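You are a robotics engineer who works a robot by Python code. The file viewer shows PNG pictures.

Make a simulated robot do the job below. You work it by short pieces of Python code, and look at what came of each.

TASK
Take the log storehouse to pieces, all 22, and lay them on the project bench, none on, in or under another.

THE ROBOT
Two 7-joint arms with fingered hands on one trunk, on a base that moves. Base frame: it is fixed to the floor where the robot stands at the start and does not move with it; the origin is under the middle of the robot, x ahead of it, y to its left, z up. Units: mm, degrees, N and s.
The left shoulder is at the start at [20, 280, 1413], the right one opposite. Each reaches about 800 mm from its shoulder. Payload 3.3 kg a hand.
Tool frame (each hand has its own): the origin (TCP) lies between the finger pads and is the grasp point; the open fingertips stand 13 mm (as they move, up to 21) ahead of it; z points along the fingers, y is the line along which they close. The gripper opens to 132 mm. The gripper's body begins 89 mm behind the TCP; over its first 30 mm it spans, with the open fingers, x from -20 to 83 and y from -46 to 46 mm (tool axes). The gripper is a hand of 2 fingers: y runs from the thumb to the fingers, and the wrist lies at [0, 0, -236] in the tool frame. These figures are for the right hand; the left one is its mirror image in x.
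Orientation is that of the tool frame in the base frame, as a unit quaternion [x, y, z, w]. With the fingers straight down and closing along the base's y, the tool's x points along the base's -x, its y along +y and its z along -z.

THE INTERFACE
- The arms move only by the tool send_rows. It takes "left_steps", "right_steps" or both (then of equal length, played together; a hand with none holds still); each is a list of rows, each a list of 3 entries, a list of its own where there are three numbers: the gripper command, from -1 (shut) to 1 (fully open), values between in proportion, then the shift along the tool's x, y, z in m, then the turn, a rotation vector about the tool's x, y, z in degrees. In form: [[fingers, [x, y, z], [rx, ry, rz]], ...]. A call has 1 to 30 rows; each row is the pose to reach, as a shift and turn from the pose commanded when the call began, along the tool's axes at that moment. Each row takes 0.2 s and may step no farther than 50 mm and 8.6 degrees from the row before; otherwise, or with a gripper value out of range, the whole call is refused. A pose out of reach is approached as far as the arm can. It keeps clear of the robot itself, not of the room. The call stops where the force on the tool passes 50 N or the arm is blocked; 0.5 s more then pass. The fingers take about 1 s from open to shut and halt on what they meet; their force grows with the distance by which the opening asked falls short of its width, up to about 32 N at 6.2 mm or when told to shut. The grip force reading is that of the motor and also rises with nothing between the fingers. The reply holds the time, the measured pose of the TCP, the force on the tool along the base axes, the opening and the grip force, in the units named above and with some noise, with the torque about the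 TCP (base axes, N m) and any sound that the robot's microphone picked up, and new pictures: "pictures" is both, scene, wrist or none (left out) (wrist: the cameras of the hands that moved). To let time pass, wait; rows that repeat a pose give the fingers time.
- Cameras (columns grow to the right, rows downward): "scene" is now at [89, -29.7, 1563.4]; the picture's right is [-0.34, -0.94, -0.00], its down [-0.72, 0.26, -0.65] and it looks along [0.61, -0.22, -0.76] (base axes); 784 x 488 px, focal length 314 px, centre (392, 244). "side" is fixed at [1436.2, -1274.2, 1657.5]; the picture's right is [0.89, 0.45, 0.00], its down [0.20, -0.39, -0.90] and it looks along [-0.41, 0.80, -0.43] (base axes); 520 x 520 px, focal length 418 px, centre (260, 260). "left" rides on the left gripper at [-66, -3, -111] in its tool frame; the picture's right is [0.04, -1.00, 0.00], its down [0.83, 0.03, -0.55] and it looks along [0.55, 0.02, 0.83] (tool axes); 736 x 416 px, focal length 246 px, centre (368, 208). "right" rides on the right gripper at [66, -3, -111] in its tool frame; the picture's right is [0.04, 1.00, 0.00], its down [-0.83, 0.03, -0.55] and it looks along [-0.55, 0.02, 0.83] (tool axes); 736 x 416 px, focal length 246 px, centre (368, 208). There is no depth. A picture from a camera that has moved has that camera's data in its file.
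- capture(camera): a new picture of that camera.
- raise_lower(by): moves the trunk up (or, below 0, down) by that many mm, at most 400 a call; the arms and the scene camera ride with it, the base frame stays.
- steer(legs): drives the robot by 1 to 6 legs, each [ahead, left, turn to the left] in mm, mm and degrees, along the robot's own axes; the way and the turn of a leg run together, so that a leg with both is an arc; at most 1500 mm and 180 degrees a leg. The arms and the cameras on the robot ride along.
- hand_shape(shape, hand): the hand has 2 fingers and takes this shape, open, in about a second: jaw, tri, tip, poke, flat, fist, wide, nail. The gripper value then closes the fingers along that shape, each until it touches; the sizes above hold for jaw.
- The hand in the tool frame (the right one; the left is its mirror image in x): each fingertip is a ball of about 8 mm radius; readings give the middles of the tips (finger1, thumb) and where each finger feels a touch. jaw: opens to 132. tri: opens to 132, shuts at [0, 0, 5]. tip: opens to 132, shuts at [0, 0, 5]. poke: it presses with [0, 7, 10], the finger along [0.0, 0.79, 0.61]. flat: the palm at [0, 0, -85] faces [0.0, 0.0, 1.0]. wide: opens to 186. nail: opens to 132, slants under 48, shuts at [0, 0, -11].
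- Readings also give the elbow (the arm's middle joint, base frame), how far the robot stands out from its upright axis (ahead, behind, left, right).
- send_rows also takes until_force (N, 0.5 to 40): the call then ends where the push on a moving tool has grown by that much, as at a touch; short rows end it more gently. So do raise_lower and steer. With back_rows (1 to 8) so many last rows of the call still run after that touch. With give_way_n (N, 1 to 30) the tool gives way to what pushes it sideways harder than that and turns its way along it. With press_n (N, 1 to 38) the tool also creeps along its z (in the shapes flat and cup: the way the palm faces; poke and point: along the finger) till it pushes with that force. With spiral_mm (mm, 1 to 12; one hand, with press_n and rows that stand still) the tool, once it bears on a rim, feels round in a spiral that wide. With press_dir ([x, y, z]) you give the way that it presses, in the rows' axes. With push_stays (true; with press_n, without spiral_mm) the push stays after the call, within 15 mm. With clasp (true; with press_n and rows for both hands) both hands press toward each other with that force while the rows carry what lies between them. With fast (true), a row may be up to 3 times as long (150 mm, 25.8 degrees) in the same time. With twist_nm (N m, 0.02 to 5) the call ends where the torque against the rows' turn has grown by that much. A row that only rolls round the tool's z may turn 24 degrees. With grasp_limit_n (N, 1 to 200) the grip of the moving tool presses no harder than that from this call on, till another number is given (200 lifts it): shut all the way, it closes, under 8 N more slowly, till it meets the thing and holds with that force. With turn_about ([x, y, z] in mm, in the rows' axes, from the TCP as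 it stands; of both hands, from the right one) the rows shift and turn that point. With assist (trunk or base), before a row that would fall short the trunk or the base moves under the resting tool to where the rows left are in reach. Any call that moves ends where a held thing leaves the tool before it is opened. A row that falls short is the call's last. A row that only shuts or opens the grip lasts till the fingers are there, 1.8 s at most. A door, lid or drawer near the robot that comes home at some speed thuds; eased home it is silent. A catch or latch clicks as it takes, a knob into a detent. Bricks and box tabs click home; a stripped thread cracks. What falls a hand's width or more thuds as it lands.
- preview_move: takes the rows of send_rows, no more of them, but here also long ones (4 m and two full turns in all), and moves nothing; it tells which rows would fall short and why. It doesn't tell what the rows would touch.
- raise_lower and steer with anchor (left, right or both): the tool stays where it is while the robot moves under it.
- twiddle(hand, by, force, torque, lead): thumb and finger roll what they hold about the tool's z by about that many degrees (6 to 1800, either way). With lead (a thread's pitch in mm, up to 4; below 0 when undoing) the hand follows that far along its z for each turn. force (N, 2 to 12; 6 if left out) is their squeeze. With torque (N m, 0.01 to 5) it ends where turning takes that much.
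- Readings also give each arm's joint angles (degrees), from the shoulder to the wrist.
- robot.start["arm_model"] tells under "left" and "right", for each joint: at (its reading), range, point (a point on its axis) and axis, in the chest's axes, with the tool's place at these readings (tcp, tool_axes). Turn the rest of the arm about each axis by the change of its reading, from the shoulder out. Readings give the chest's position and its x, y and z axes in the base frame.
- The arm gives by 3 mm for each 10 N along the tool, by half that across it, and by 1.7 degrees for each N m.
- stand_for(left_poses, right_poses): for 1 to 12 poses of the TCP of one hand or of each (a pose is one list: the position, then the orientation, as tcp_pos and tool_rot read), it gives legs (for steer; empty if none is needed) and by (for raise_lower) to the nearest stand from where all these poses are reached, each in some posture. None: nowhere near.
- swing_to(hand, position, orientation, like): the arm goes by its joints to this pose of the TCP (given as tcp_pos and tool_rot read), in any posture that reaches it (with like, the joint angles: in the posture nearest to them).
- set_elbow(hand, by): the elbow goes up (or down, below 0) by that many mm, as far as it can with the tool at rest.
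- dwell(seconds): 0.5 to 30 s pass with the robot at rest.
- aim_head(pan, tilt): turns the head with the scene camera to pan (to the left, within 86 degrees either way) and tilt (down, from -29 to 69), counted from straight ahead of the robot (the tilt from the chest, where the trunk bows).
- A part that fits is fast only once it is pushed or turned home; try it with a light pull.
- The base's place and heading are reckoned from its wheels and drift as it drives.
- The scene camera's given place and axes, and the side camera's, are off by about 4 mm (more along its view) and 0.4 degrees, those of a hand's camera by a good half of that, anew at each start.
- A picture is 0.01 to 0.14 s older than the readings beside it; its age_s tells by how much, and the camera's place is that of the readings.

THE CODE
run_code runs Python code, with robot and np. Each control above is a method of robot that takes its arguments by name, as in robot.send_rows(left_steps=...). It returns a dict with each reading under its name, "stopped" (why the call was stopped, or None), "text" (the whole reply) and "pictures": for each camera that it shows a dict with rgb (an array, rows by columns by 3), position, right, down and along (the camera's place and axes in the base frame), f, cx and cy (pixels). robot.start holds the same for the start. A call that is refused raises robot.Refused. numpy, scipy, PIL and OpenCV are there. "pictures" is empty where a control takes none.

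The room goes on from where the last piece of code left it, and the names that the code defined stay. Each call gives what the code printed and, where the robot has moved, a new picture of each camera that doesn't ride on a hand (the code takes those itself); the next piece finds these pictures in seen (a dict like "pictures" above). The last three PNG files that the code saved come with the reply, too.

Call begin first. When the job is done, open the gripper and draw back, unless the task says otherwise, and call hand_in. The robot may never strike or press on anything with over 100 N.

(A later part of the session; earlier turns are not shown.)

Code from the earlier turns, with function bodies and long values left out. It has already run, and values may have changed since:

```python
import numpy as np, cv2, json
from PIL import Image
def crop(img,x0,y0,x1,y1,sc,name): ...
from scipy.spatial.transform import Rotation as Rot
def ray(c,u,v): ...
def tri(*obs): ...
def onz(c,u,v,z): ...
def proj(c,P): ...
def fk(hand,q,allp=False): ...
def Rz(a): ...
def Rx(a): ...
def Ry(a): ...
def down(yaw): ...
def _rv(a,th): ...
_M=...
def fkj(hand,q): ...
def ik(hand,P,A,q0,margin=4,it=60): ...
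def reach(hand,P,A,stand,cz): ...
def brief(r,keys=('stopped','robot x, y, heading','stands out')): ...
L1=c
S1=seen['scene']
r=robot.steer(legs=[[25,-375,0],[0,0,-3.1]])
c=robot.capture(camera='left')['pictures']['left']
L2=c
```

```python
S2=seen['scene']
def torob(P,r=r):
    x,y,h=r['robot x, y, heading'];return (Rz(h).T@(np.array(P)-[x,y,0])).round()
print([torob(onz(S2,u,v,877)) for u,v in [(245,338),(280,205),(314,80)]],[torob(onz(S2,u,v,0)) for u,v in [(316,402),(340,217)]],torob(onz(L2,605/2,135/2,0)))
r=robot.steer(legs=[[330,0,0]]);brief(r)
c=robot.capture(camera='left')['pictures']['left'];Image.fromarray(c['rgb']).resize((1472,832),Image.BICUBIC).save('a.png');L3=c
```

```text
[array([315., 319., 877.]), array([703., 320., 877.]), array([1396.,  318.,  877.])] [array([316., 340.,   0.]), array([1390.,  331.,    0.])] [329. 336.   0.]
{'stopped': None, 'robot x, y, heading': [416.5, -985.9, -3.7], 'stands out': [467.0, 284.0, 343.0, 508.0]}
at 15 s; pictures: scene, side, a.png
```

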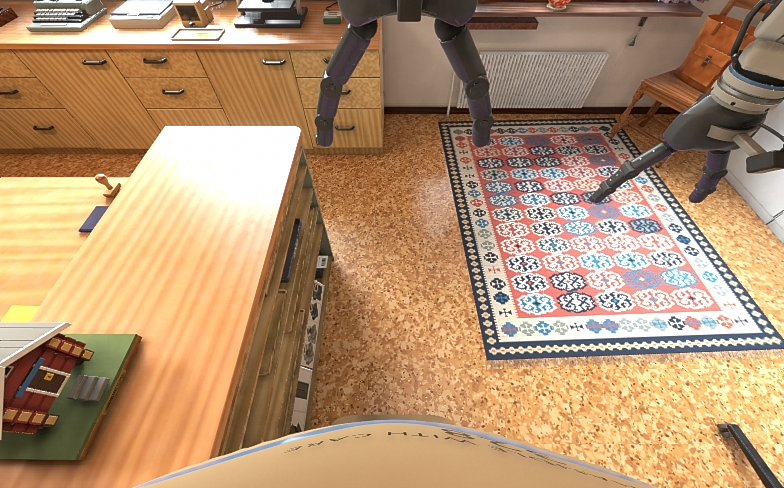

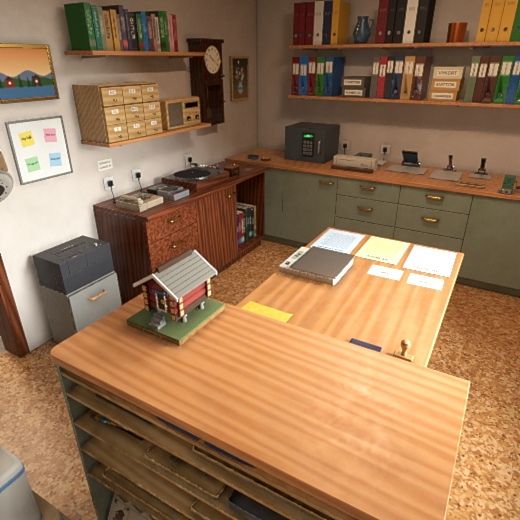

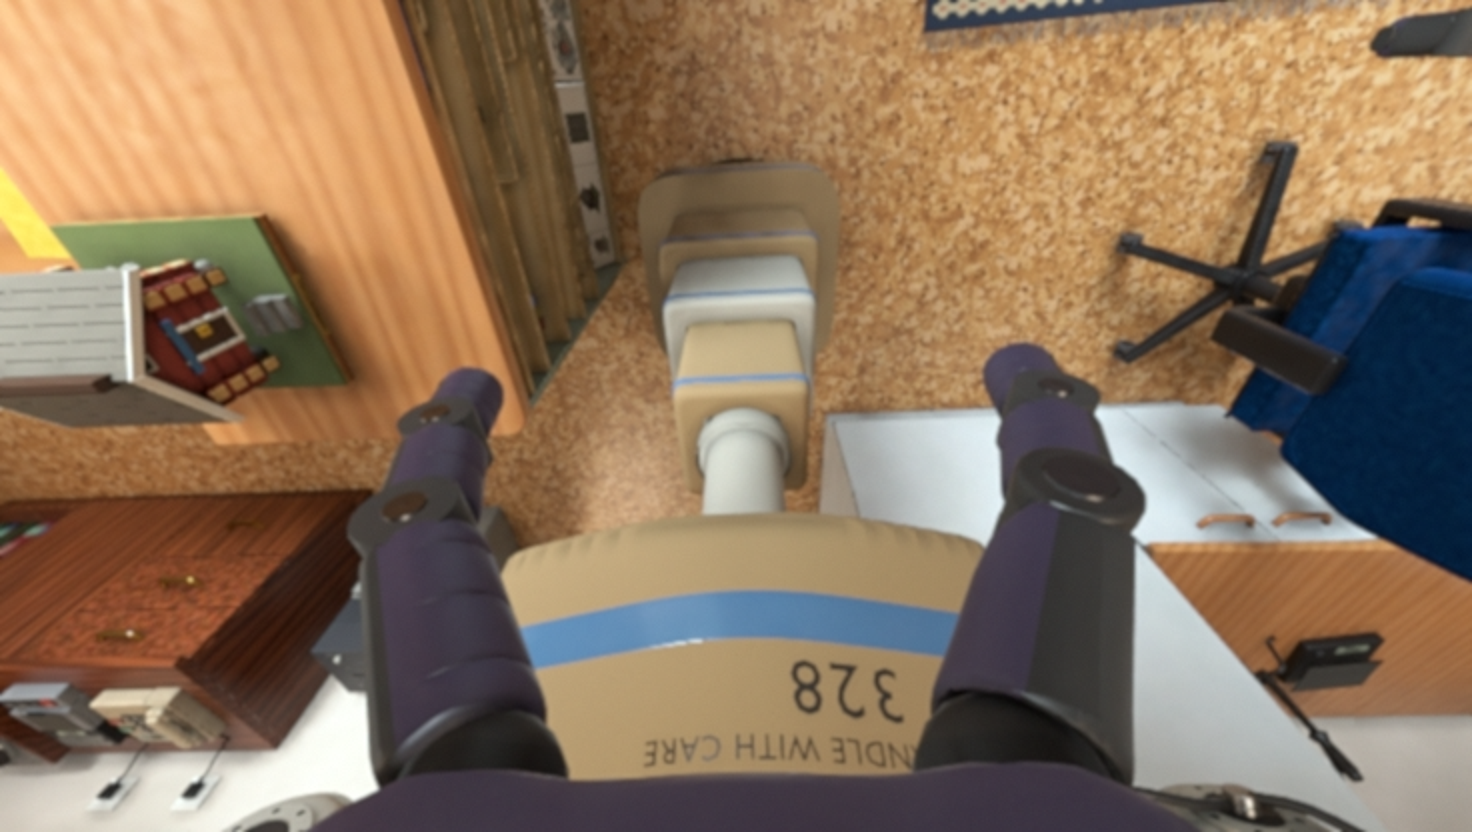

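```python
r=robot.steer(legs=[[90,10,0]]);brief(r)
ST={'r':r}
def upd(r):
    if 'left_tcp_pos' in r: ST['r']=r
    return r
def pose(hand='left'):
    r=ST['r'];return np.array(r[hand+'_tcp_pos'],float),Rot.from_quat(r[hand+'_tool_rot']).as_matrix()
def tochest(P,A):
    r=ST['r'];C=np.array(r['chest axes']).T
    return C.T@(np.array(P,float)-np.array(r['chest position'])),C.T@A
def iks(P,A,hand='left',n=30):
    Pc,Ac=tochest(P,A);rg=_M[hand][3];out=[];rs=np.random.RandomState(0)
    for k in range(n):
        q,pts=ik(hand,Pc,Ac,rs.uniform(rg[:,0],rg[:,1]))
        if q is not None: out.append((q,pts[3],np.min(np.r_[(q-rg[:,0])[[0,1,2,4,5,6]],(rg[:,1]-q)[[0,1,2,4,5,6]]])))
    return sorted(out,key=lambda t:-t[2])
P,A=pose();print(fkj('left',r['left_joint angles'])[0],tochest(P,A)[0])
for P,yaw in [([660,-480,1150],-95),([660,-335,950],-95),([660,-335,950],175),([660,-335,950],-5),([950,-550,885],-95)]:
    print(P,yaw)
    for q,e,m in iks(P,down(yaw))[:5]: print('  ',q.round(),e.round(),round(m))
```

```text
{'stopped': None, 'robot x, y, heading': [507.2, -985.2, -3.5], 'stands out': [470.0, 304.0, 343.0, 507.0]}
[337.38286853  -6.32830219 -34.40557555] [343.31208  -9.13991 -37.02902]
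[660, -480, 1150] -95
   [146.  21. 108. 139.  26.  10. 112.] [167. 414. 214.] 24
   [151.  23. 110. 139.  21.  10. 112.] [150. 420. 221.] 19
   [151.  23. 110. 139.  21.  10. 112.] [150. 420. 221.] 19
   [ 48. 122. -58. 139. -71.  10. 113.] [-77. 542. 101.] 13
   [ 52. 121. -59. 139. -74.  10. 113.] [-79. 544.  91.] 10
[660, -335, 950] -95
   [ 32.  97. -91.  84. -31.  10.  82.] [ 12. 575.   4.] 50
   [  57.   97. -112.   84.  -36.    9.   79.] [  2. 575.  -4.] 35
   [  74.   98. -125.   83.  -40.    8.   76.] [ -6. 574. -11.] 22
   [ 76.  45. 127.  78.  62.  -4. 143.] [195. 505. -62.] 20
   [ 72.  43. 124.  77.  66.  -8. 146.] [197. 500. -74.] 18
[660, -335, 950] 175
   [ 35.  97. -94.  84. -32.  10.  -8.] [ 11. 575.   3.] 50
   [  54.   97. -109.   84.  -36.    9.  -11.] [  3. 575.  -3.] 38
   [ 76.  45. 127.  78.  62.  -4.  53.] [195. 506. -61.] 20
   [  80.   99. -129.   83.  -42.    7.  -15.] [ -9. 574. -14.] 18
   [-49.  66.  35.  76. -70. -11. -34.] [-49. 555. -86.] 14
[660, -335, 950] -5
   [  66.   40.  118.   75.   73.  -14. -119.] [198. 490. -96.] 11
   [  94.   55.  137.   83.   40.    7. -142.] [168. 532. -10.] 10
   [  10.   19.   89.   83.  -39. -106.   37.] [  64.  405. -261.] 9
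   [  12.   20.   92.   82.  -48. -107.   43.] [  69.  409. -258.] 8
   [  12.   20.   92.   81.  -49. -107.   44.] [  69.  410. -258.] 8
[950, -550, 885] -95
   [ 29.  19.  19.  48. -39. -80.  11.] [ 172.  386. -224.] 35
   [ 29.  18.  20.  49. -36. -81.   8.] [ 171.  383. -226.] 34
   [ 29.  10.  21.  55.  16. -84. -40.] [ 175.  342. -237.] 31
   [ 33.  25.   9.  40. -53. -71.  29.] [ 184.  408. -203.] 31
   [ 34.  25.   8.  40. -54. -70.  30.] [ 185.  410. -202.] 30
at 17 s; pictures: scene, side
```

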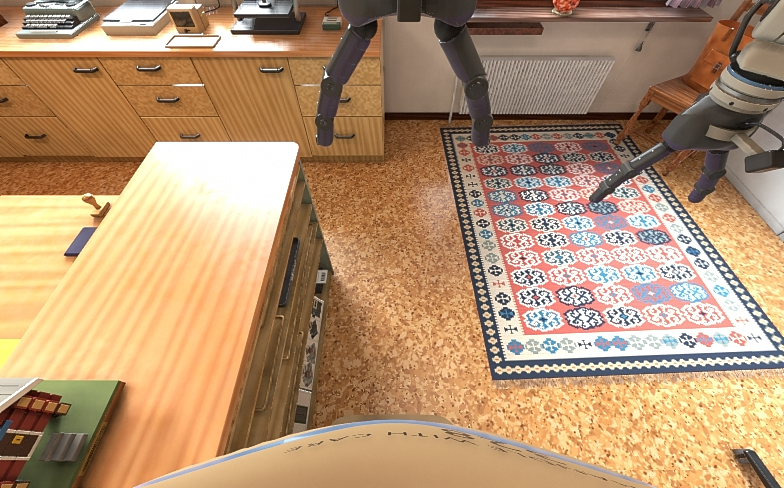

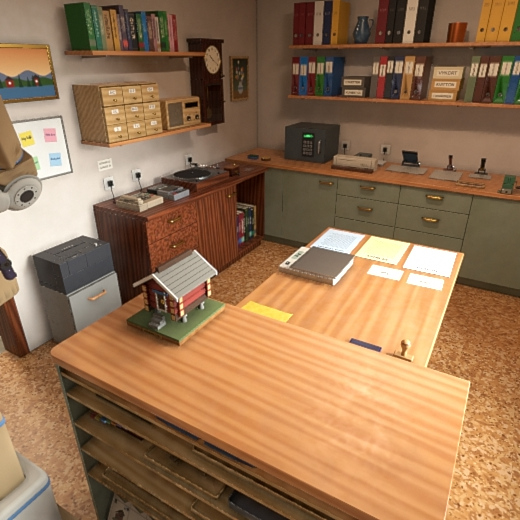

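```python
def iks2(P,A,dz,dx=0,hand='left',n=25):
    return iks(np.array(P,float)-[dx,0,dz],A,hand,n)
for dz in (-100,-200):
  print('dz',dz)
  for P,yaw in [([660,-335,1130],-95),([660,-335,920],-95),([660,-335,920],175),([950,-550,885],-95),([950,-550,885],175),([500,-550,885],175),([750,-600,885],175)]:
    o=[t for t in iks2(P,down(yaw),dz) if t[0][5]>0 and t[0][2]<60]
    print(P,yaw,[ (t[0].round().astype(int).tolist(),round(t[2])) for t in o[:2]])
```

```text
dz -100
[660, -335, 1130] -95 [([12, 140, -61, 102, -39, 40, 87], 7)]
[660, -335, 920] -95 [([80, 108, -108, 90, -63, 3, 71], 21)]
[660, -335, 920] 175 [([-10, 113, -63, 96, -15, 17, 5], 34), ([-47, 123, -58, 96, 19, 16, 22], 19)]
[950, -550, 885] -95 []
[950, -550, 885] 175 [([78, 48, -101, 64, -68, 2, 15], 16)]
[500, -550, 885] 175 []
[750, -600, 885] 175 []
dz -200
[660, -335, 1130] -95 [([15, 143, -45, 89, -71, 51, 68], 4)]
[660, -335, 920] -95 [([43, 118, -70, 99, -64, 16, 77], 20)]
[660, -335, 920] 175 [([37, 119, -69, 100, -59, 18, -11], 25), ([3, 128, -67, 103, -23, 26, 3], 19)]
[950, -550, 885] -95 []
[950, -550, 885] 175 [([-62, 138, 26, 84, -47, 25, 38], 4), ([-59, 143, 15, 86, -36, 28, 44], 4)]
[500, -550, 885] 175 []
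[750, -600, 885] 175 []
at 17 s; pictures: none, as the robot has not moved
```

```python
def marg(q,hand='left'):
    rg=_M[hand][3];return np.min(np.r_[(q-rg[:,0])[[0,1,2,4,5,6]],(rg[:,1]-q)[[0,1,2,4,5,6]]])
def best(P,A,dz=0,dx=0,sign=-1,n=12):
    Pc,Ac=tochest(np.array(P,float)-[dx,0,dz],A);rs=np.random.RandomState(1);out=[]
    for k in range(n):
        sd=[rs.uniform(-20,80),rs.uniform(10,70),rs.uniform(-20,110),80,rs.uniform(-70,70),-80,rs.uniform(-90,90)]
        q,pts=ik('left',Pc,Ac,sd,margin=1,it=40)
        if q is not None and q[5]*sign>0: out.append((round(marg(q)),q.round().astype(int).tolist()))
    return max(out) if out else None
for dz in (60,0,-80):
  print('dz',dz)
  for P,yaw in [([660,-335,1140],-95),([660,-335,1080],-95),([660,-335,1000],-95),([660,-335,920],-95),([660,-335,920],175),([660,-400,1000],175),([950,-550,885],-95),([950,-550,885],175),([500,-550,885],175),([750,-600,885],175)]:
    print(P,yaw,best(P,down(yaw),dz))
```

```text
dz 60
[660, -335, 1140] -95 None
[660, -335, 1080] -95 None
[660, -335, 1000] -95 (12, [7, 18, 83, 84, -22, -103, -63])
[660, -335, 920] -95 (35, [13, 21, 74, 59, 46, -80, -121])
[660, -335, 920] 175 (33, [-23, 66, -8, 57, -51, -2, -38])
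[660, -400, 1000] 175 (12, [-54, 63, 34, 94, -68, -17, -20])
[950, -550, 885] -95 (45, [42, 22, 2, 12, -25, -54, 2])
[950, -550, 885] 175 (45, [42, 22, 2, 12, -25, -54, -87])
[500, -550, 885] 175 (10, [-35, -13, 68, 100, -62, -59, -99])
[750, -600, 885] 175 (27, [-10, 4, 32, 90, -53, -79, -70])
dz 0
[660, -335, 1140] -95 None
[660, -335, 1080] -95 None
[660, -335, 1000] -95 None
[660, -335, 920] -95 (17, [5, 17, 77, 81, -3, -98, -75])
[660, -335, 920] 175 (19, [-47, 70, 20, 72, -59, -5, -32])
[660, -400, 1000] 175 (2, [-60, 61, 52, 102, -82, -16, -14])
[950, -550, 885] -95 (34, [29, 18, 20, 50, -36, -81, 8])
[950, -550, 885] 175 (36, [29, 20, 18, 48, -41, -79, -77])
[500, -550, 885] 175 (11, [-54, 3, 50, 115, -73, -48, -58])
[750, -600, 885] 175 (17, [-12, 4, 9, 106, 53, -98, -152])
dz -80
[660, -335, 1140] -95 None
[660, -335, 1080] -95 None
[660, -335, 1000] -95 None
[660, -335, 920] -95 None
[660, -335, 920] 175 (2, [-55, 64, 52, 82, -82, -13, -31])
[660, -400, 1000] 175 None
[950, -550, 885] -95 (13, [26, 12, 20, 74, 5, -102, -29])
[950, -550, 885] 175 (12, [36, 15, 39, 57, -72, -102, -59])
[500, -550, 885] 175 (4, [20, -19, 127, 135, -17, -109, 159])
[750, -600, 885] 175 (2, [-3, -14, 43, 124, -20, -113, -117])
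at 17 s; pictures: none, as the robot has not moved
```

```python
def Q(A): return Rot.from_matrix(A).as_quat().tolist()
o=iks([860,-460,1190],down(-95),n=40)
for q,e,m in o[:8]: print(q.round(),e.round(),round(m))
o=iks([860,-460,1190],down(175),n=40)
for q,e,m in o[:8]: print(q.round(),e.round(),round(m))
```

```text
[-24. 128.   1.  97. -57.  30. 114.] [114. 512. 153.] 19
[137.  14. 129. 101.  31.  36. 150.] [216. 377. 191.] 18
[-26. 123.   9.  96. -66.  27. 110.] [110. 525. 135.] 18
[-27. 120.  14.  95. -71.  25. 109.] [109. 531. 124.] 13
[-24. 138. -13. 100. -37.  35. 122.] [128. 482. 183.] 9
[121.   7. 108.  96.  64.  28. 164.] [264. 347. 139.] 8
[120.   7. 107.  96.  66.  27. 164.] [267. 346. 135.] 8
[-30. 117.  21.  93. -77.  22. 107.] [108. 538. 109.] 7
[131.  11. 121.  99.  44.  34.  66.] [236. 363. 175.] 26
[132.  12. 122.  99.  42.  34.  65.] [233. 365. 178.] 25
[122.   8. 110.  97.  62.  29.  73.] [261. 349. 145.] 22
[122.   8. 109.  97.  62.  29.  73.] [262. 349. 143.] 22
[-25. 123.   8.  96. -65.  28.  21.] [110. 524. 136.] 19
[-26. 121.  11.  95. -69.  26.  19.] [109. 529. 129.] 15
[-27. 121.  13.  95. -70.  25.  19.] [109. 530. 125.] 14
[-27. 121.  13.  95. -70.  25.  19.] [109. 530. 125.] 14
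at 17 s; pictures: none, as the robot has not moved
```

```python
r=upd(robot.swing_to(hand='left',position=[860,-460,1200],orientation=Q(down(-95)),like=[-24,128,1,97,-57,30,114]))
print(r['text'])
PICS={}
def snap(name=None,cam='left',save='a.png',sc=2):
    c=robot.capture(camera=cam)['pictures'][cam]
    if name: PICS[name]=c
    if save: Image.fromarray(c['rgb']).resize((int(c['rgb'].shape[1]*sc),int(c['rgb'].shape[0]*sc)),Image.BICUBIC).save(save)
    return c
c=snap('v0')
robot.aim_head(pan=55,tilt=50)
```

```text
t: 22.7
left_tcp_pos: [859.3, -460.7, 1200.1]
left_tool_rot: [0.738, 0.675, -0.002, 0.001]
left_ft_force: [1.0, -0.2, 0.4]
left_wrist_torque: [-0.03, -0.01, -0.02]
left_finger_gap: 131.8
left_grip_force: 0.1
left_shape: jaw
left_fingertips: [[-0.1, 73.4, 4.9], [-0.5, -74.9, 5.2]]
left_joint angles: [-21.7, 127.6, 1.3, 97.6, -60.1, 31.1, 112.7]
left_elbow: [649.6, -477.8, 1566.3]
right_tcp_pos: [901.8, -1387.1, 1218.4]
right_tool_rot: [0.031, 1.0, 0.001, -0.001]
right_ft_force: [-0.3, -1.0, -0.5]
right_wrist_torque: [-0.01, -0.01, 0.02]
right_finger_gap: 131.6
right_grip_force: 0.0
right_shape: jaw
right_fingertips: [[-0.1, 74.5, 4.6], [0.0, -74.0, 4.5]]
right_joint angles: [-43.6, 146.2, 31.3, 92.9, -59.7, 35.5, 49.0]
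right_elbow: [686.2, -1424.3, 1576.8]
trunk travel left (down, up): [-694.0, 67.0]
robot x, y, heading: [506.9, -985.2, -3.5]
stands out: [469.0, 304.0, 590.0, 504.0]
chest position: [512.5, -982.3, 1412.3]
chest axes: [[0.998, -0.0626, -0.0039], [0.0626, 0.998, -0.0007], [0.0039, 0.0004, 1.0]]
head pan, tilt: [-0.1, 54.9]
at 24 s; pictures: scene, side, a.png
```

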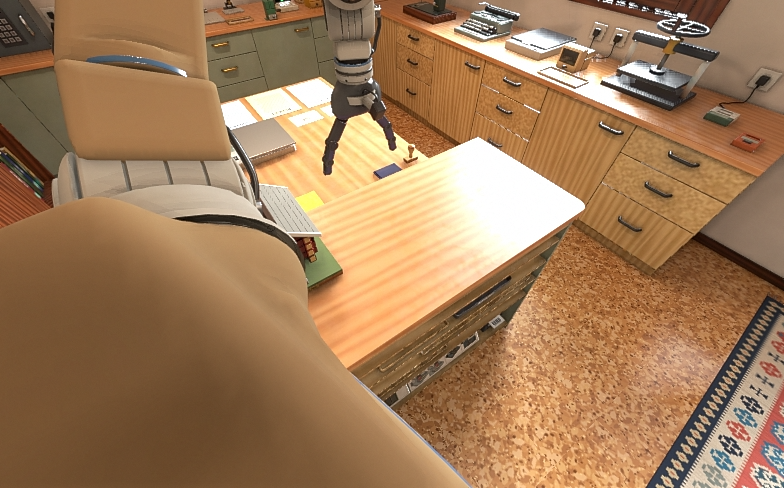

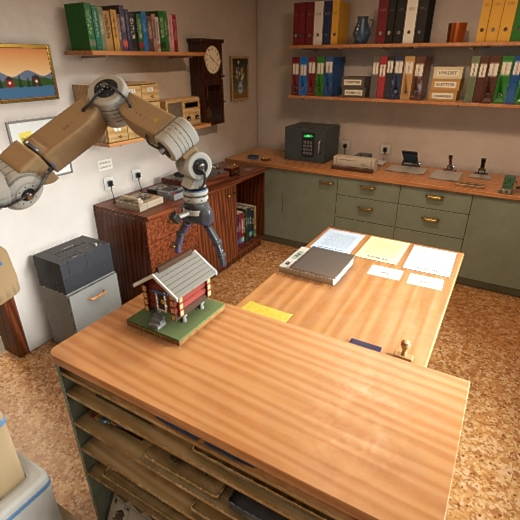

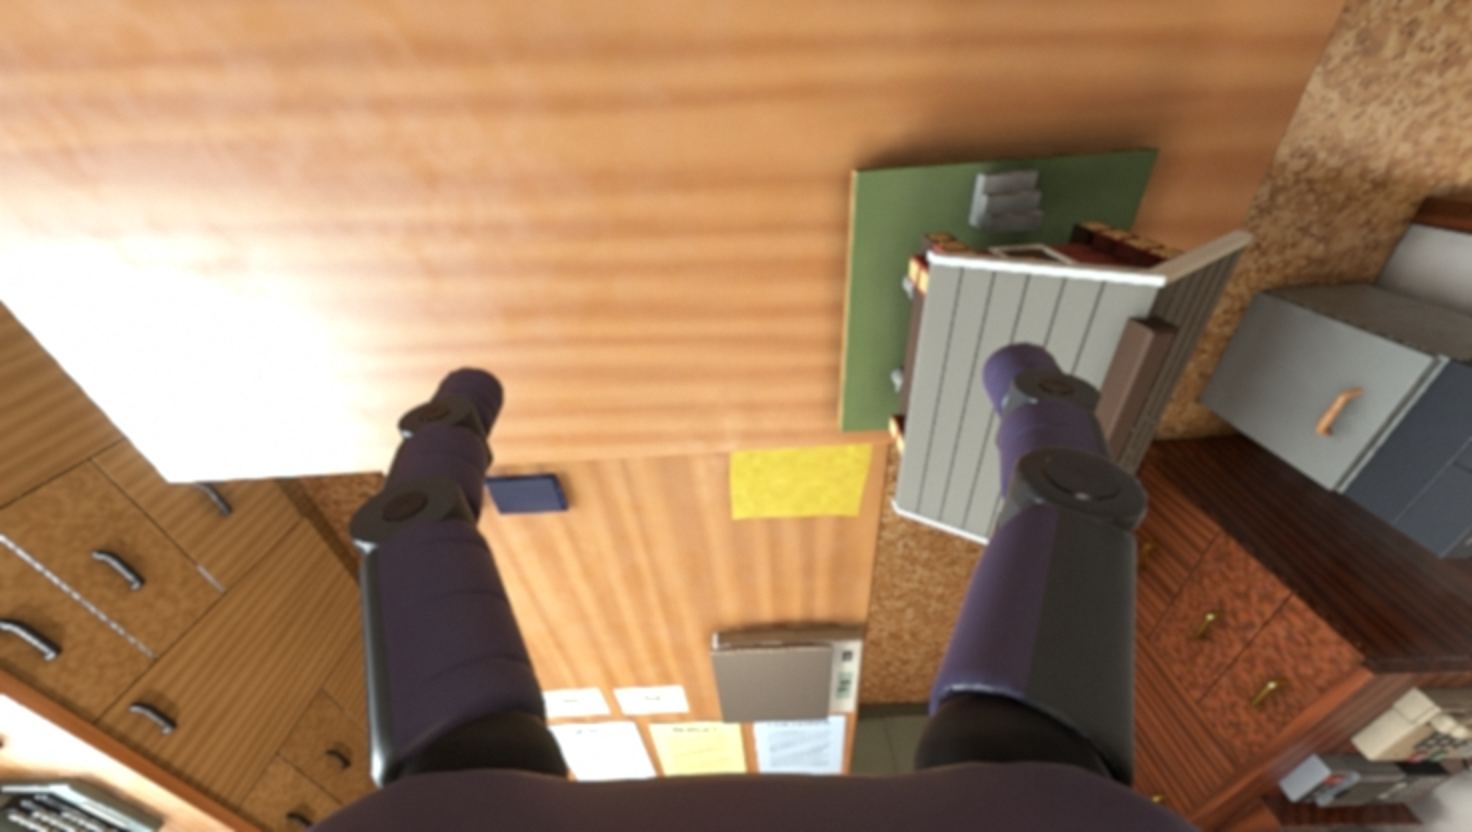

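```python
G={'left':1.0,'right':1.0}
def gv(mm): return float(np.clip(mm/66.0-1,-1,1))
def rows_for(way,hand='left',step=30,ang=6,grip=None,hold=0,start=None):
    P0,A0=pose(hand) if start is None else start
    g=G[hand] if grip is None else grip
    rows=[];Pp,Ap=P0,A0
    for P,A in way:
        P=np.array(P,float);A=Ap if A is None else A
        rv=Rot.from_matrix(Ap.T@A).as_rotvec()
        n=max(1,int(np.ceil(max(np.linalg.norm(P-Pp)/step,np.degrees(np.linalg.norm(rv))/ang)-1e-6)))
        for i in range(1,n+1):
            Pi=Pp+(P-Pp)*i/n;Ai=Ap@Rot.from_rotvec(rv*i/n).as_matrix()
            rows.append((Pi,Ai))
        Pp,Ap=P,A
    rows+= [rows[-1]]*hold
    return rows,g
def rel(rows,g,P0,A0):
    return [[g,(A0.T@(P-P0)/1000).tolist(),np.degrees(Rot.from_matrix(A0.T@A).as_rotvec()).tolist()] for P,A in rows]
def show(r,hand='left'):
    P,A=pose(hand)
    print('P',P.round(1),'z',A[:,2].round(3),'y',A[:,1].round(3),'F',r[hand+'_ft_force'],'gap',r[hand+'_finger_gap'],'gf',r[hand+'_grip_force'],'q',np.round(r[hand+'_joint angles']).astype(int).tolist(),'STOP:'+str(r['stopped']) if r['stopped'] else '')
    for l in r['text'].split('\n'):
        if any(w in l.lower() for w in ('sound','touch','short','heard','slip','left the')): print('   >',l)
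def path(way,hand='left',step=30,ang=6,grip=None,hold=0,quiet=False,**kw):
    rows,g=rows_for(way,hand,step,ang,grip,hold);G[hand]=g
    while rows:
        P0,A0=pose(hand);k=30
        while k>1 and Rot.from_matrix(A0.T@rows[min(k,len(rows))-1][1]).magnitude()>np.radians(150):k-=1
        r=upd(robot.send_rows(**{hand+'_steps':rel(rows[:k],g,P0,A0)},**kw));rows=rows[k:]
        if r['stopped']:break
    if not quiet or r['stopped']: show(r,hand)
    return r
def goto(P,A=None,hand='left',**kw): return path([(P,A)],hand,**kw)
def prev(way,hand='left'):
    P0,A0=pose(hand);rows,g=rows_for(way,hand,100,20)
    return robot.preview_move(**{hand+'_steps':rel(rows[:30],g,P0,A0)})['text']
def snap(name=None,cam='left',save='a.png',sc=2,box=None):
    c=robot.capture(camera=cam)['pictures'][cam]
    if name: PICS[name]=c
    if save: view(c,save,sc,box)
    return c
def view(c,save='a.png',sc=2,box=None,gamma=1.0):
    im=c['rgb']
    if box: im=im[box[1]:box[3],box[0]:box[2]]
    im=(255*(im/255.)**gamma).astype(np.uint8)
    Image.fromarray(im).resize((int(im.shape[1]*sc),int(im.shape[0]*sc)),Image.BICUBIC).save(save)
A1=Rx(20)@down(-95)
print(A1[:,2])
print(prev([([700,-520,1150],down(-95)),([655,-520,1030],A1)]))
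```

```text
[ 0.          0.34202014 -0.93969262]
left hand would fall short: row 3, 4 (row 3: joint 4 at its end (1 is at the shoulder); short by 42.0 mm and 6.0 degrees; the last pose is in reach with the trunk moved by 50.0 mm; with assist the robot looks for a place from which the rows are in reach)
left fingertips at the last pose, as now bent (base frame): [[730.0, -523.0, 1022.0], [581.0, -511.0, 1027.0]]
at 24 s; pictures: scene, side
```

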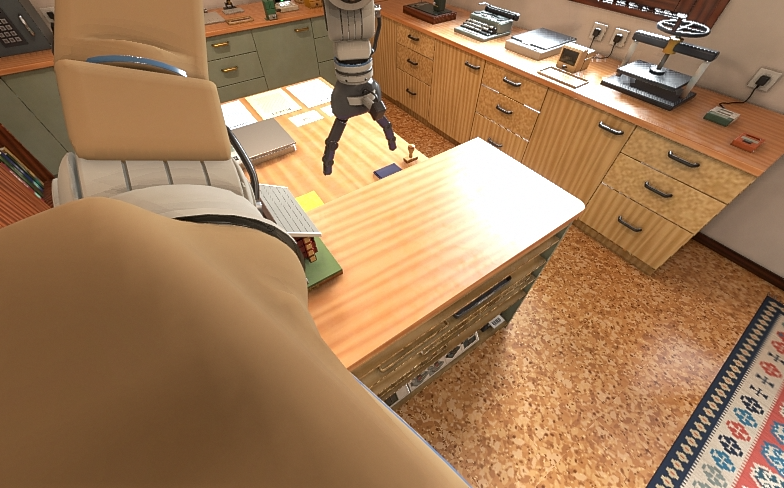

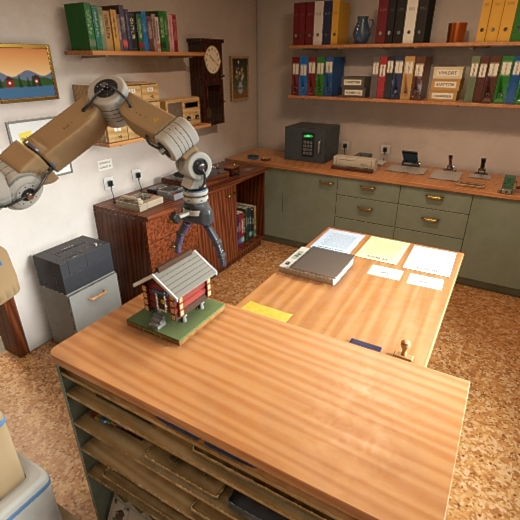

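```python
print(prev([([740,-520,1130],down(-95)),([665,-505,1030],None)]))
r=path([([740,-520,1130],down(-95)),([665,-505,1030],None)])
c=snap('front',save='a.png')
```

```text
every row is in reach
left fingertips at the last pose, as now bent (base frame): [[740.0, -510.0, 1024.0], [591.0, -498.0, 1024.0]]
P [ 664.2 -504.2 1028.5] z [ 0.004  0.004 -1.   ] y [ 0.996 -0.086  0.004] F [0.6, 0.7, 0.5] gap 131.8 gf 0.2 q [9, 110, -59, 134, -38, -15, 113]
at 27 s; pictures: scene, side, a.png
```

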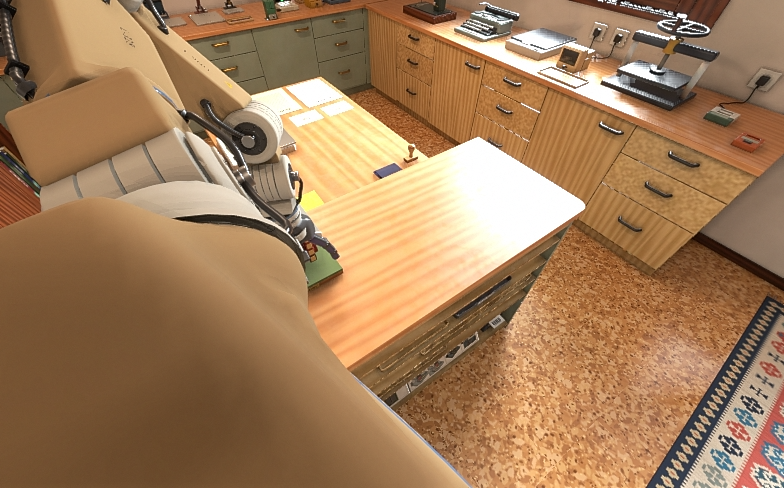

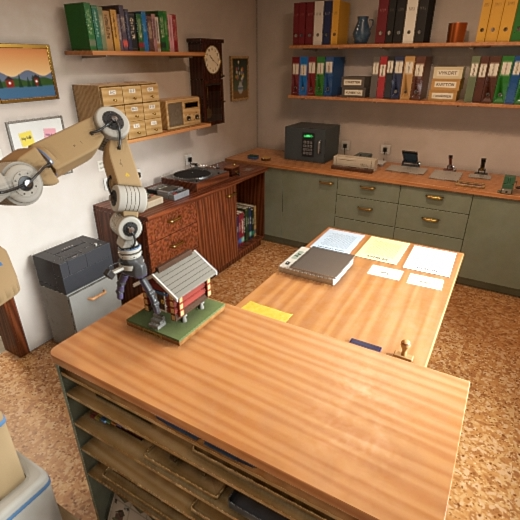

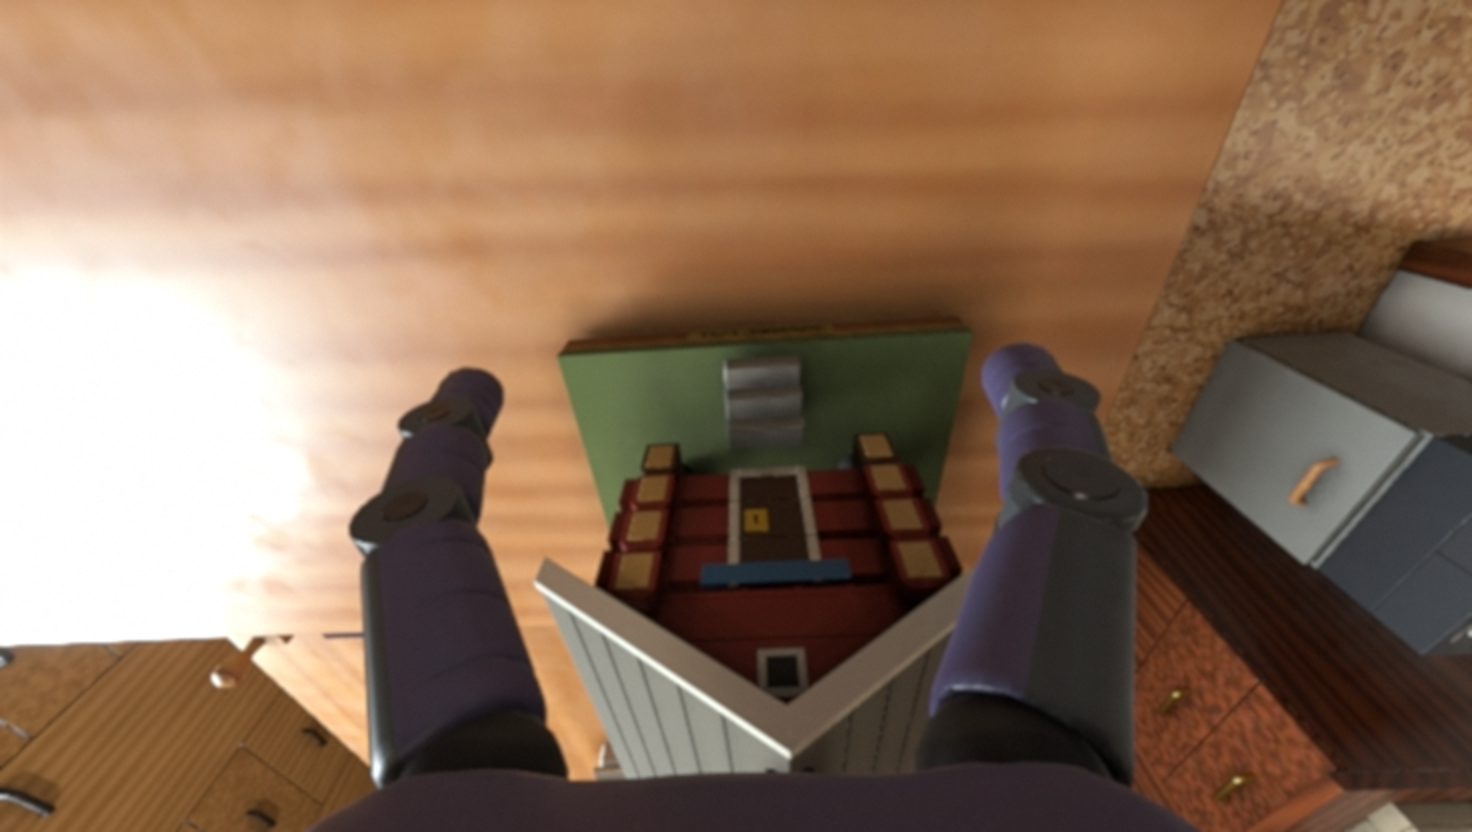

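```python
def viewr(c,save='a.png',sc=4,box=None,gamma=0.7):
    im=c['rgb']
    if box: im=im[box[1]:box[3],box[0]:box[2]]
    im=(255*(im/255.)**gamma).astype(np.uint8)[::-1,::-1]
    Image.fromarray(im).resize((int(im.shape[1]*sc),int(im.shape[0]*sc)),Image.BICUBIC).save(save)
viewr(PICS['front'],'a.png',4.5,(250,140,510,400))
W=[([700,-540,1000],down(-95)),([700,-540,950],None)]
print(prev(W))
r=path(W)
c=snap('front2',save=None);viewr(c,'b.png',4,(240,170,580,416))
```

```text
every row is in reach
left fingertips at the last pose, as now bent (base frame): [[775.0, -546.0, 946.0], [627.0, -533.0, 946.0]]
P [ 701.1 -539.5  950.2] z [-0.004 -0.001 -1.   ] y [ 0.996 -0.089 -0.004] F [1.0, -0.1, -0.1] gap 131.8 gf 0.0 q [5, 86, -48, 122, -54, -25, 114]
at 28 s; pictures: scene, side, a.png, b.png
```

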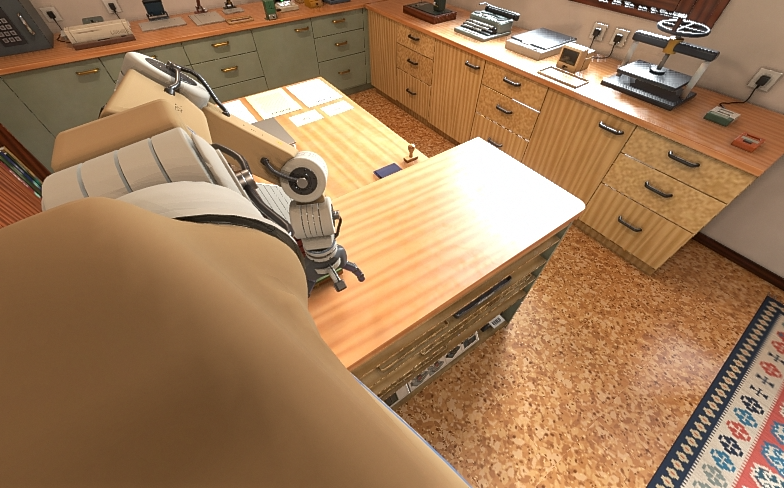

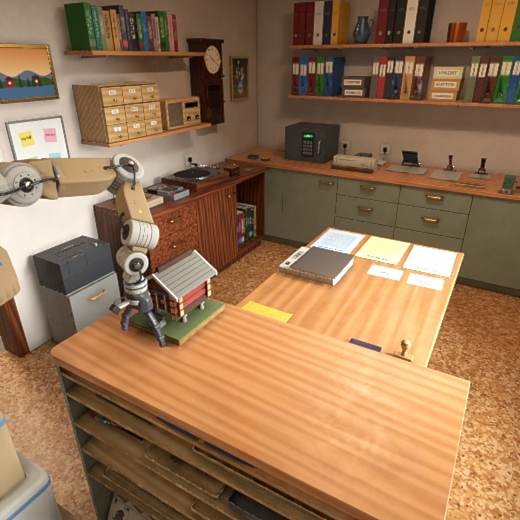

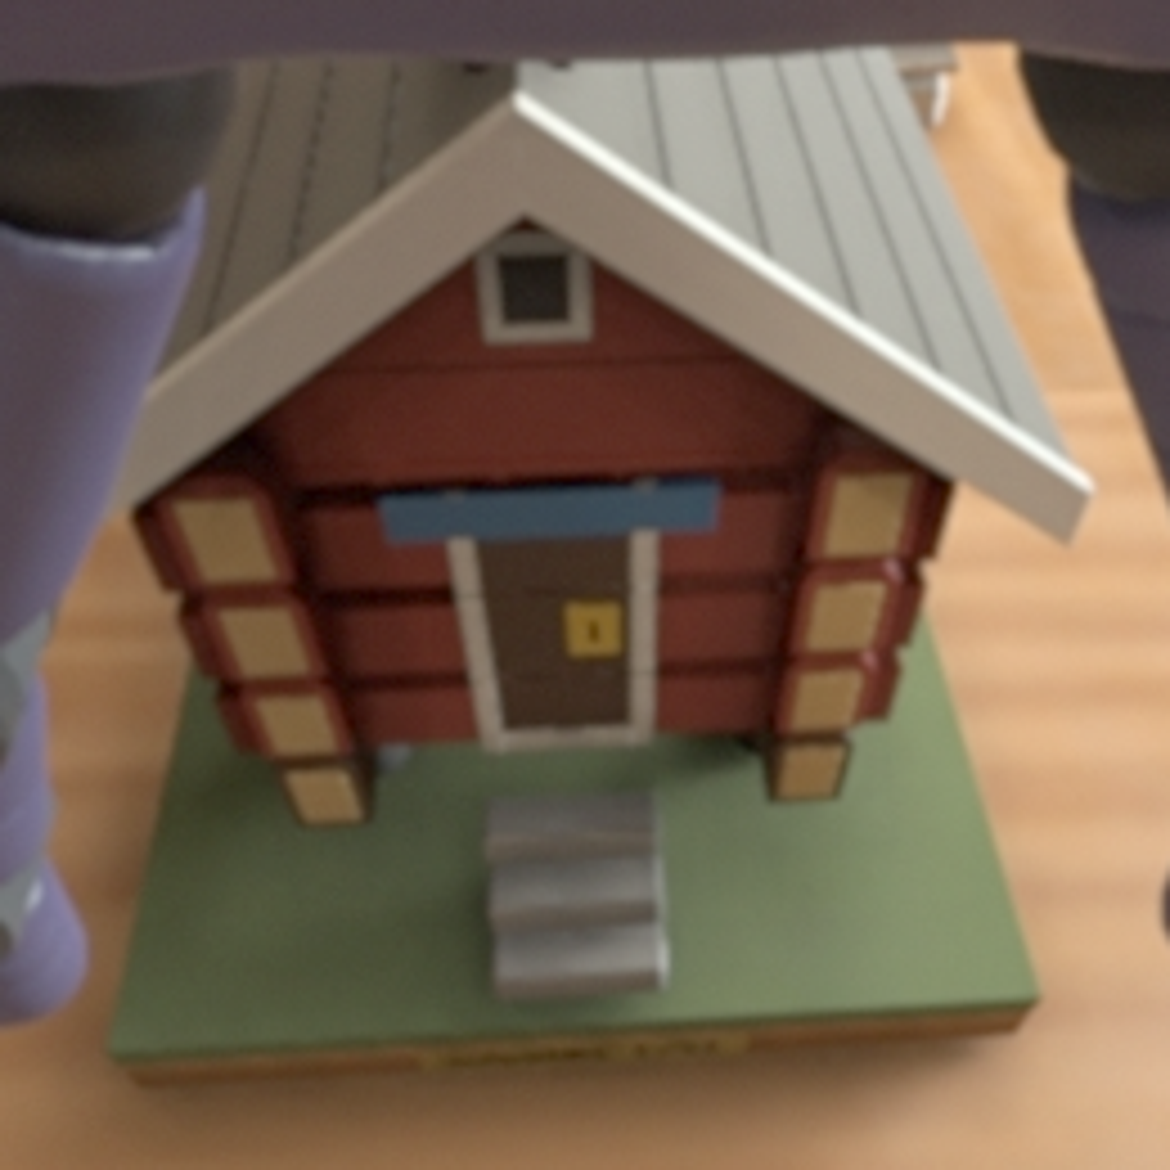

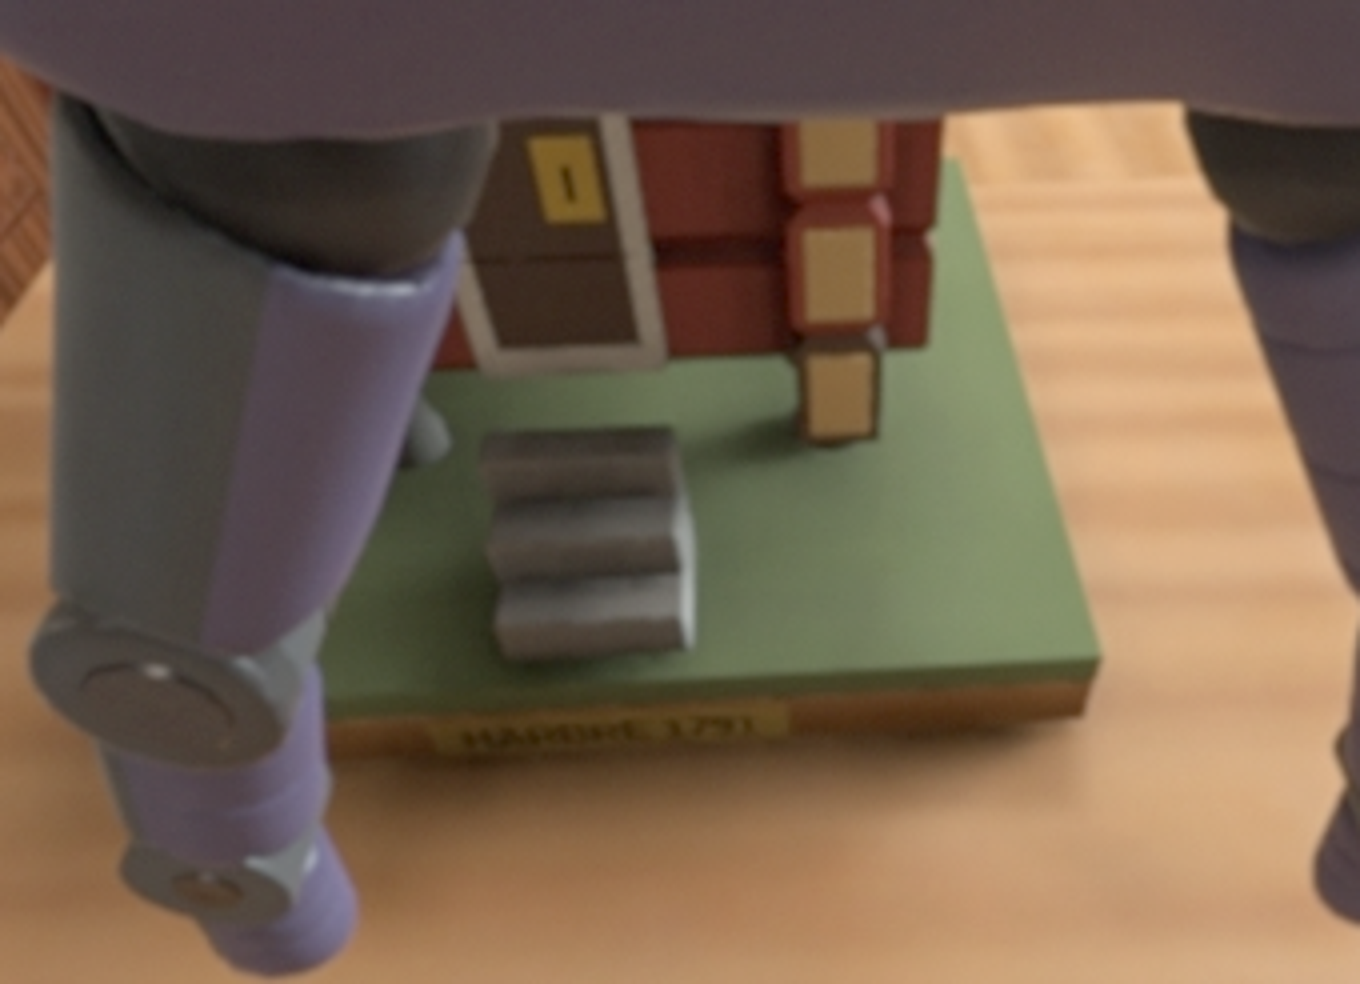

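```python
r=path([([700,-540,1000],down(-95)),([690,-520,1150],None),([660,-400,1150],None)])
c=snap('top1',save='a.png')
W=[([560,-350,1160],down(175)),([510,-330,1150],None),([495,-325,1040],None)]
print(prev(W))
```

```text
P [ 660.5 -402.  1152.4] z [-0.003  0.    -1.   ] y [ 0.996 -0.089 -0.003] F [0.0, 0.5, 0.1] gap 131.8 gf 0.0 q [30, 130, -61, 120, -52, 18, 95] 
every row is in reach
left fingertips at the last pose, as now bent (base frame): [[488.0, -398.0, 1033.0], [501.0, -249.0, 1033.0]]
at 32 s; pictures: scene, side, a.png
```

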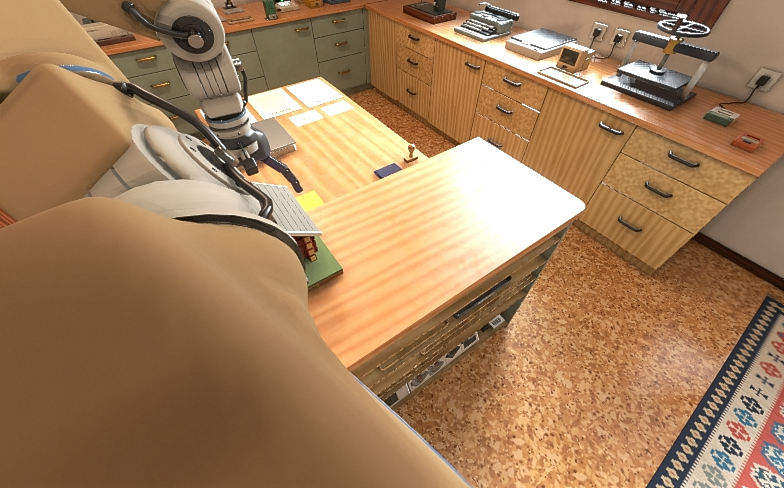

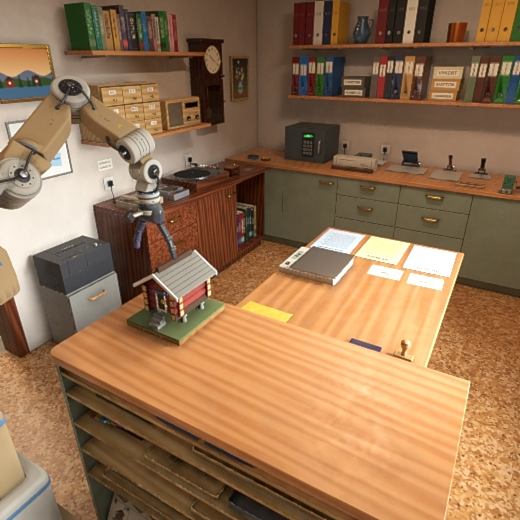

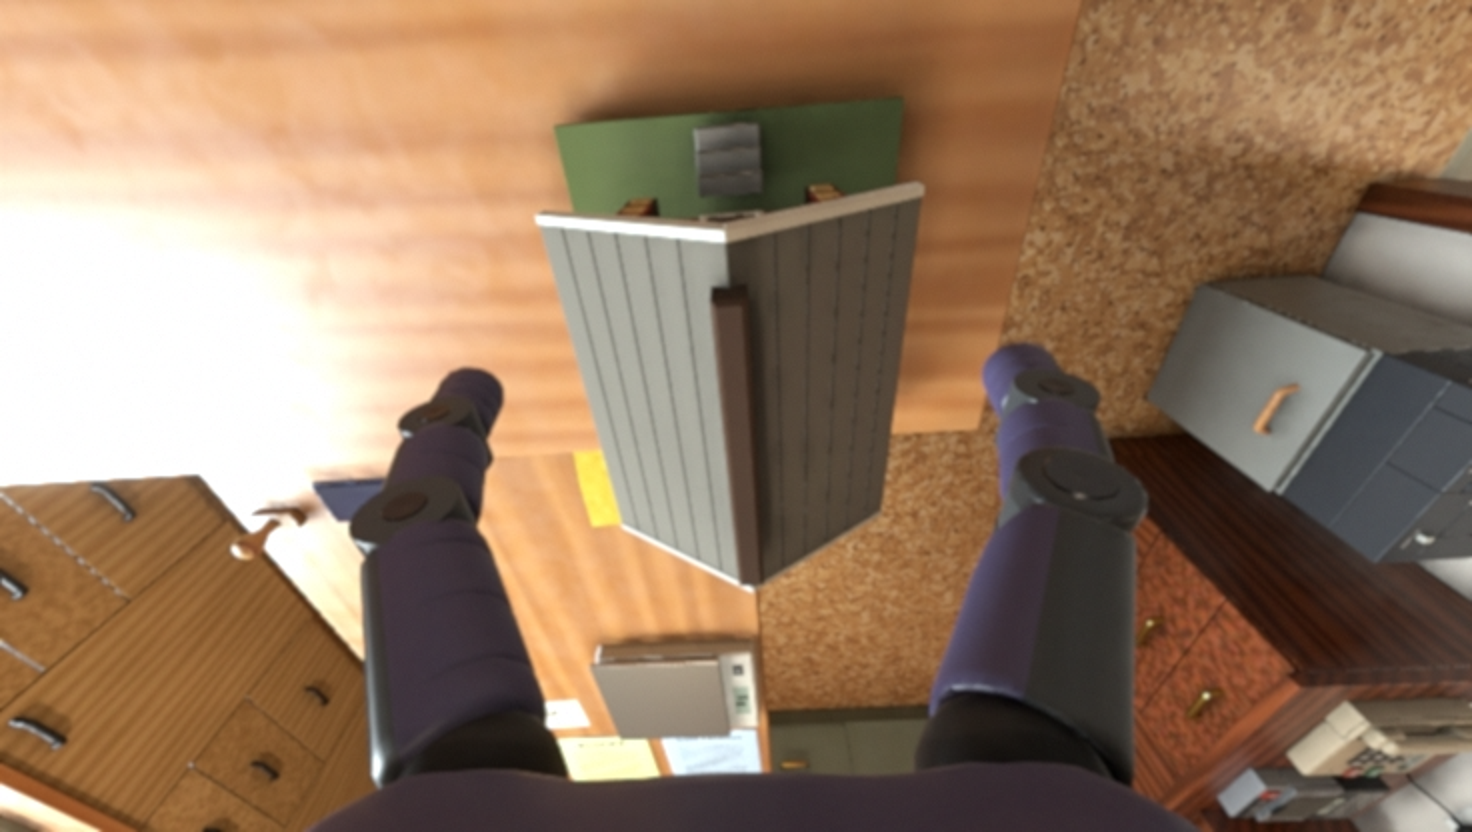

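```python
r=path([([610,-330,1160],down(175))],hold=2)
c=snap('top2',save='a.png')
r=path([([510,-325,1150],None),([500,-322,1040],None)],hold=2)
c=snap('side1',save='b.png')
r=path([([480,-320,960],None)],hold=2)
c=snap('side2',save='c.png')
r=path([([480,-320,1140],None)])
```

```text
P [ 610.3 -328.1 1157.4] z [ 0.004 -0.    -1.   ] y [-0.084 -0.996 -0.   ] F [-0.6, -0.4, 0.1] gap 131.8 gf 0.0 q [20, 134, -76, 106, -34, 28, -8] 
P [ 499.4 -322.  1039.8] z [ 0.004 -0.    -1.   ] y [-0.082 -0.997 -0.   ] F [0.1, 0.5, -0.1] gap 131.8 gf 0.0 q [39, 124, -114, 99, -19, 18, -21] 
P [ 479.  -319.5  961.3] z [ 0.004 -0.    -1.   ] y [-0.082 -0.997 -0.   ] F [0.5, 0.0, -0.4] gap 131.8 gf 0.1 q [53, 111, -139, 88, -6, 15, -18] 
P [ 479.6 -319.9 1138.6] z [ 0.004  0.002 -1.   ] y [-0.082 -0.997 -0.002] F [0.7, 0.0, -0.1] gap 131.8 gf 0.0 q [28, 139, -105, 104, -21, 29, -23]
at 41 s; pictures: scene, side, a.png, b.png, c.png
```

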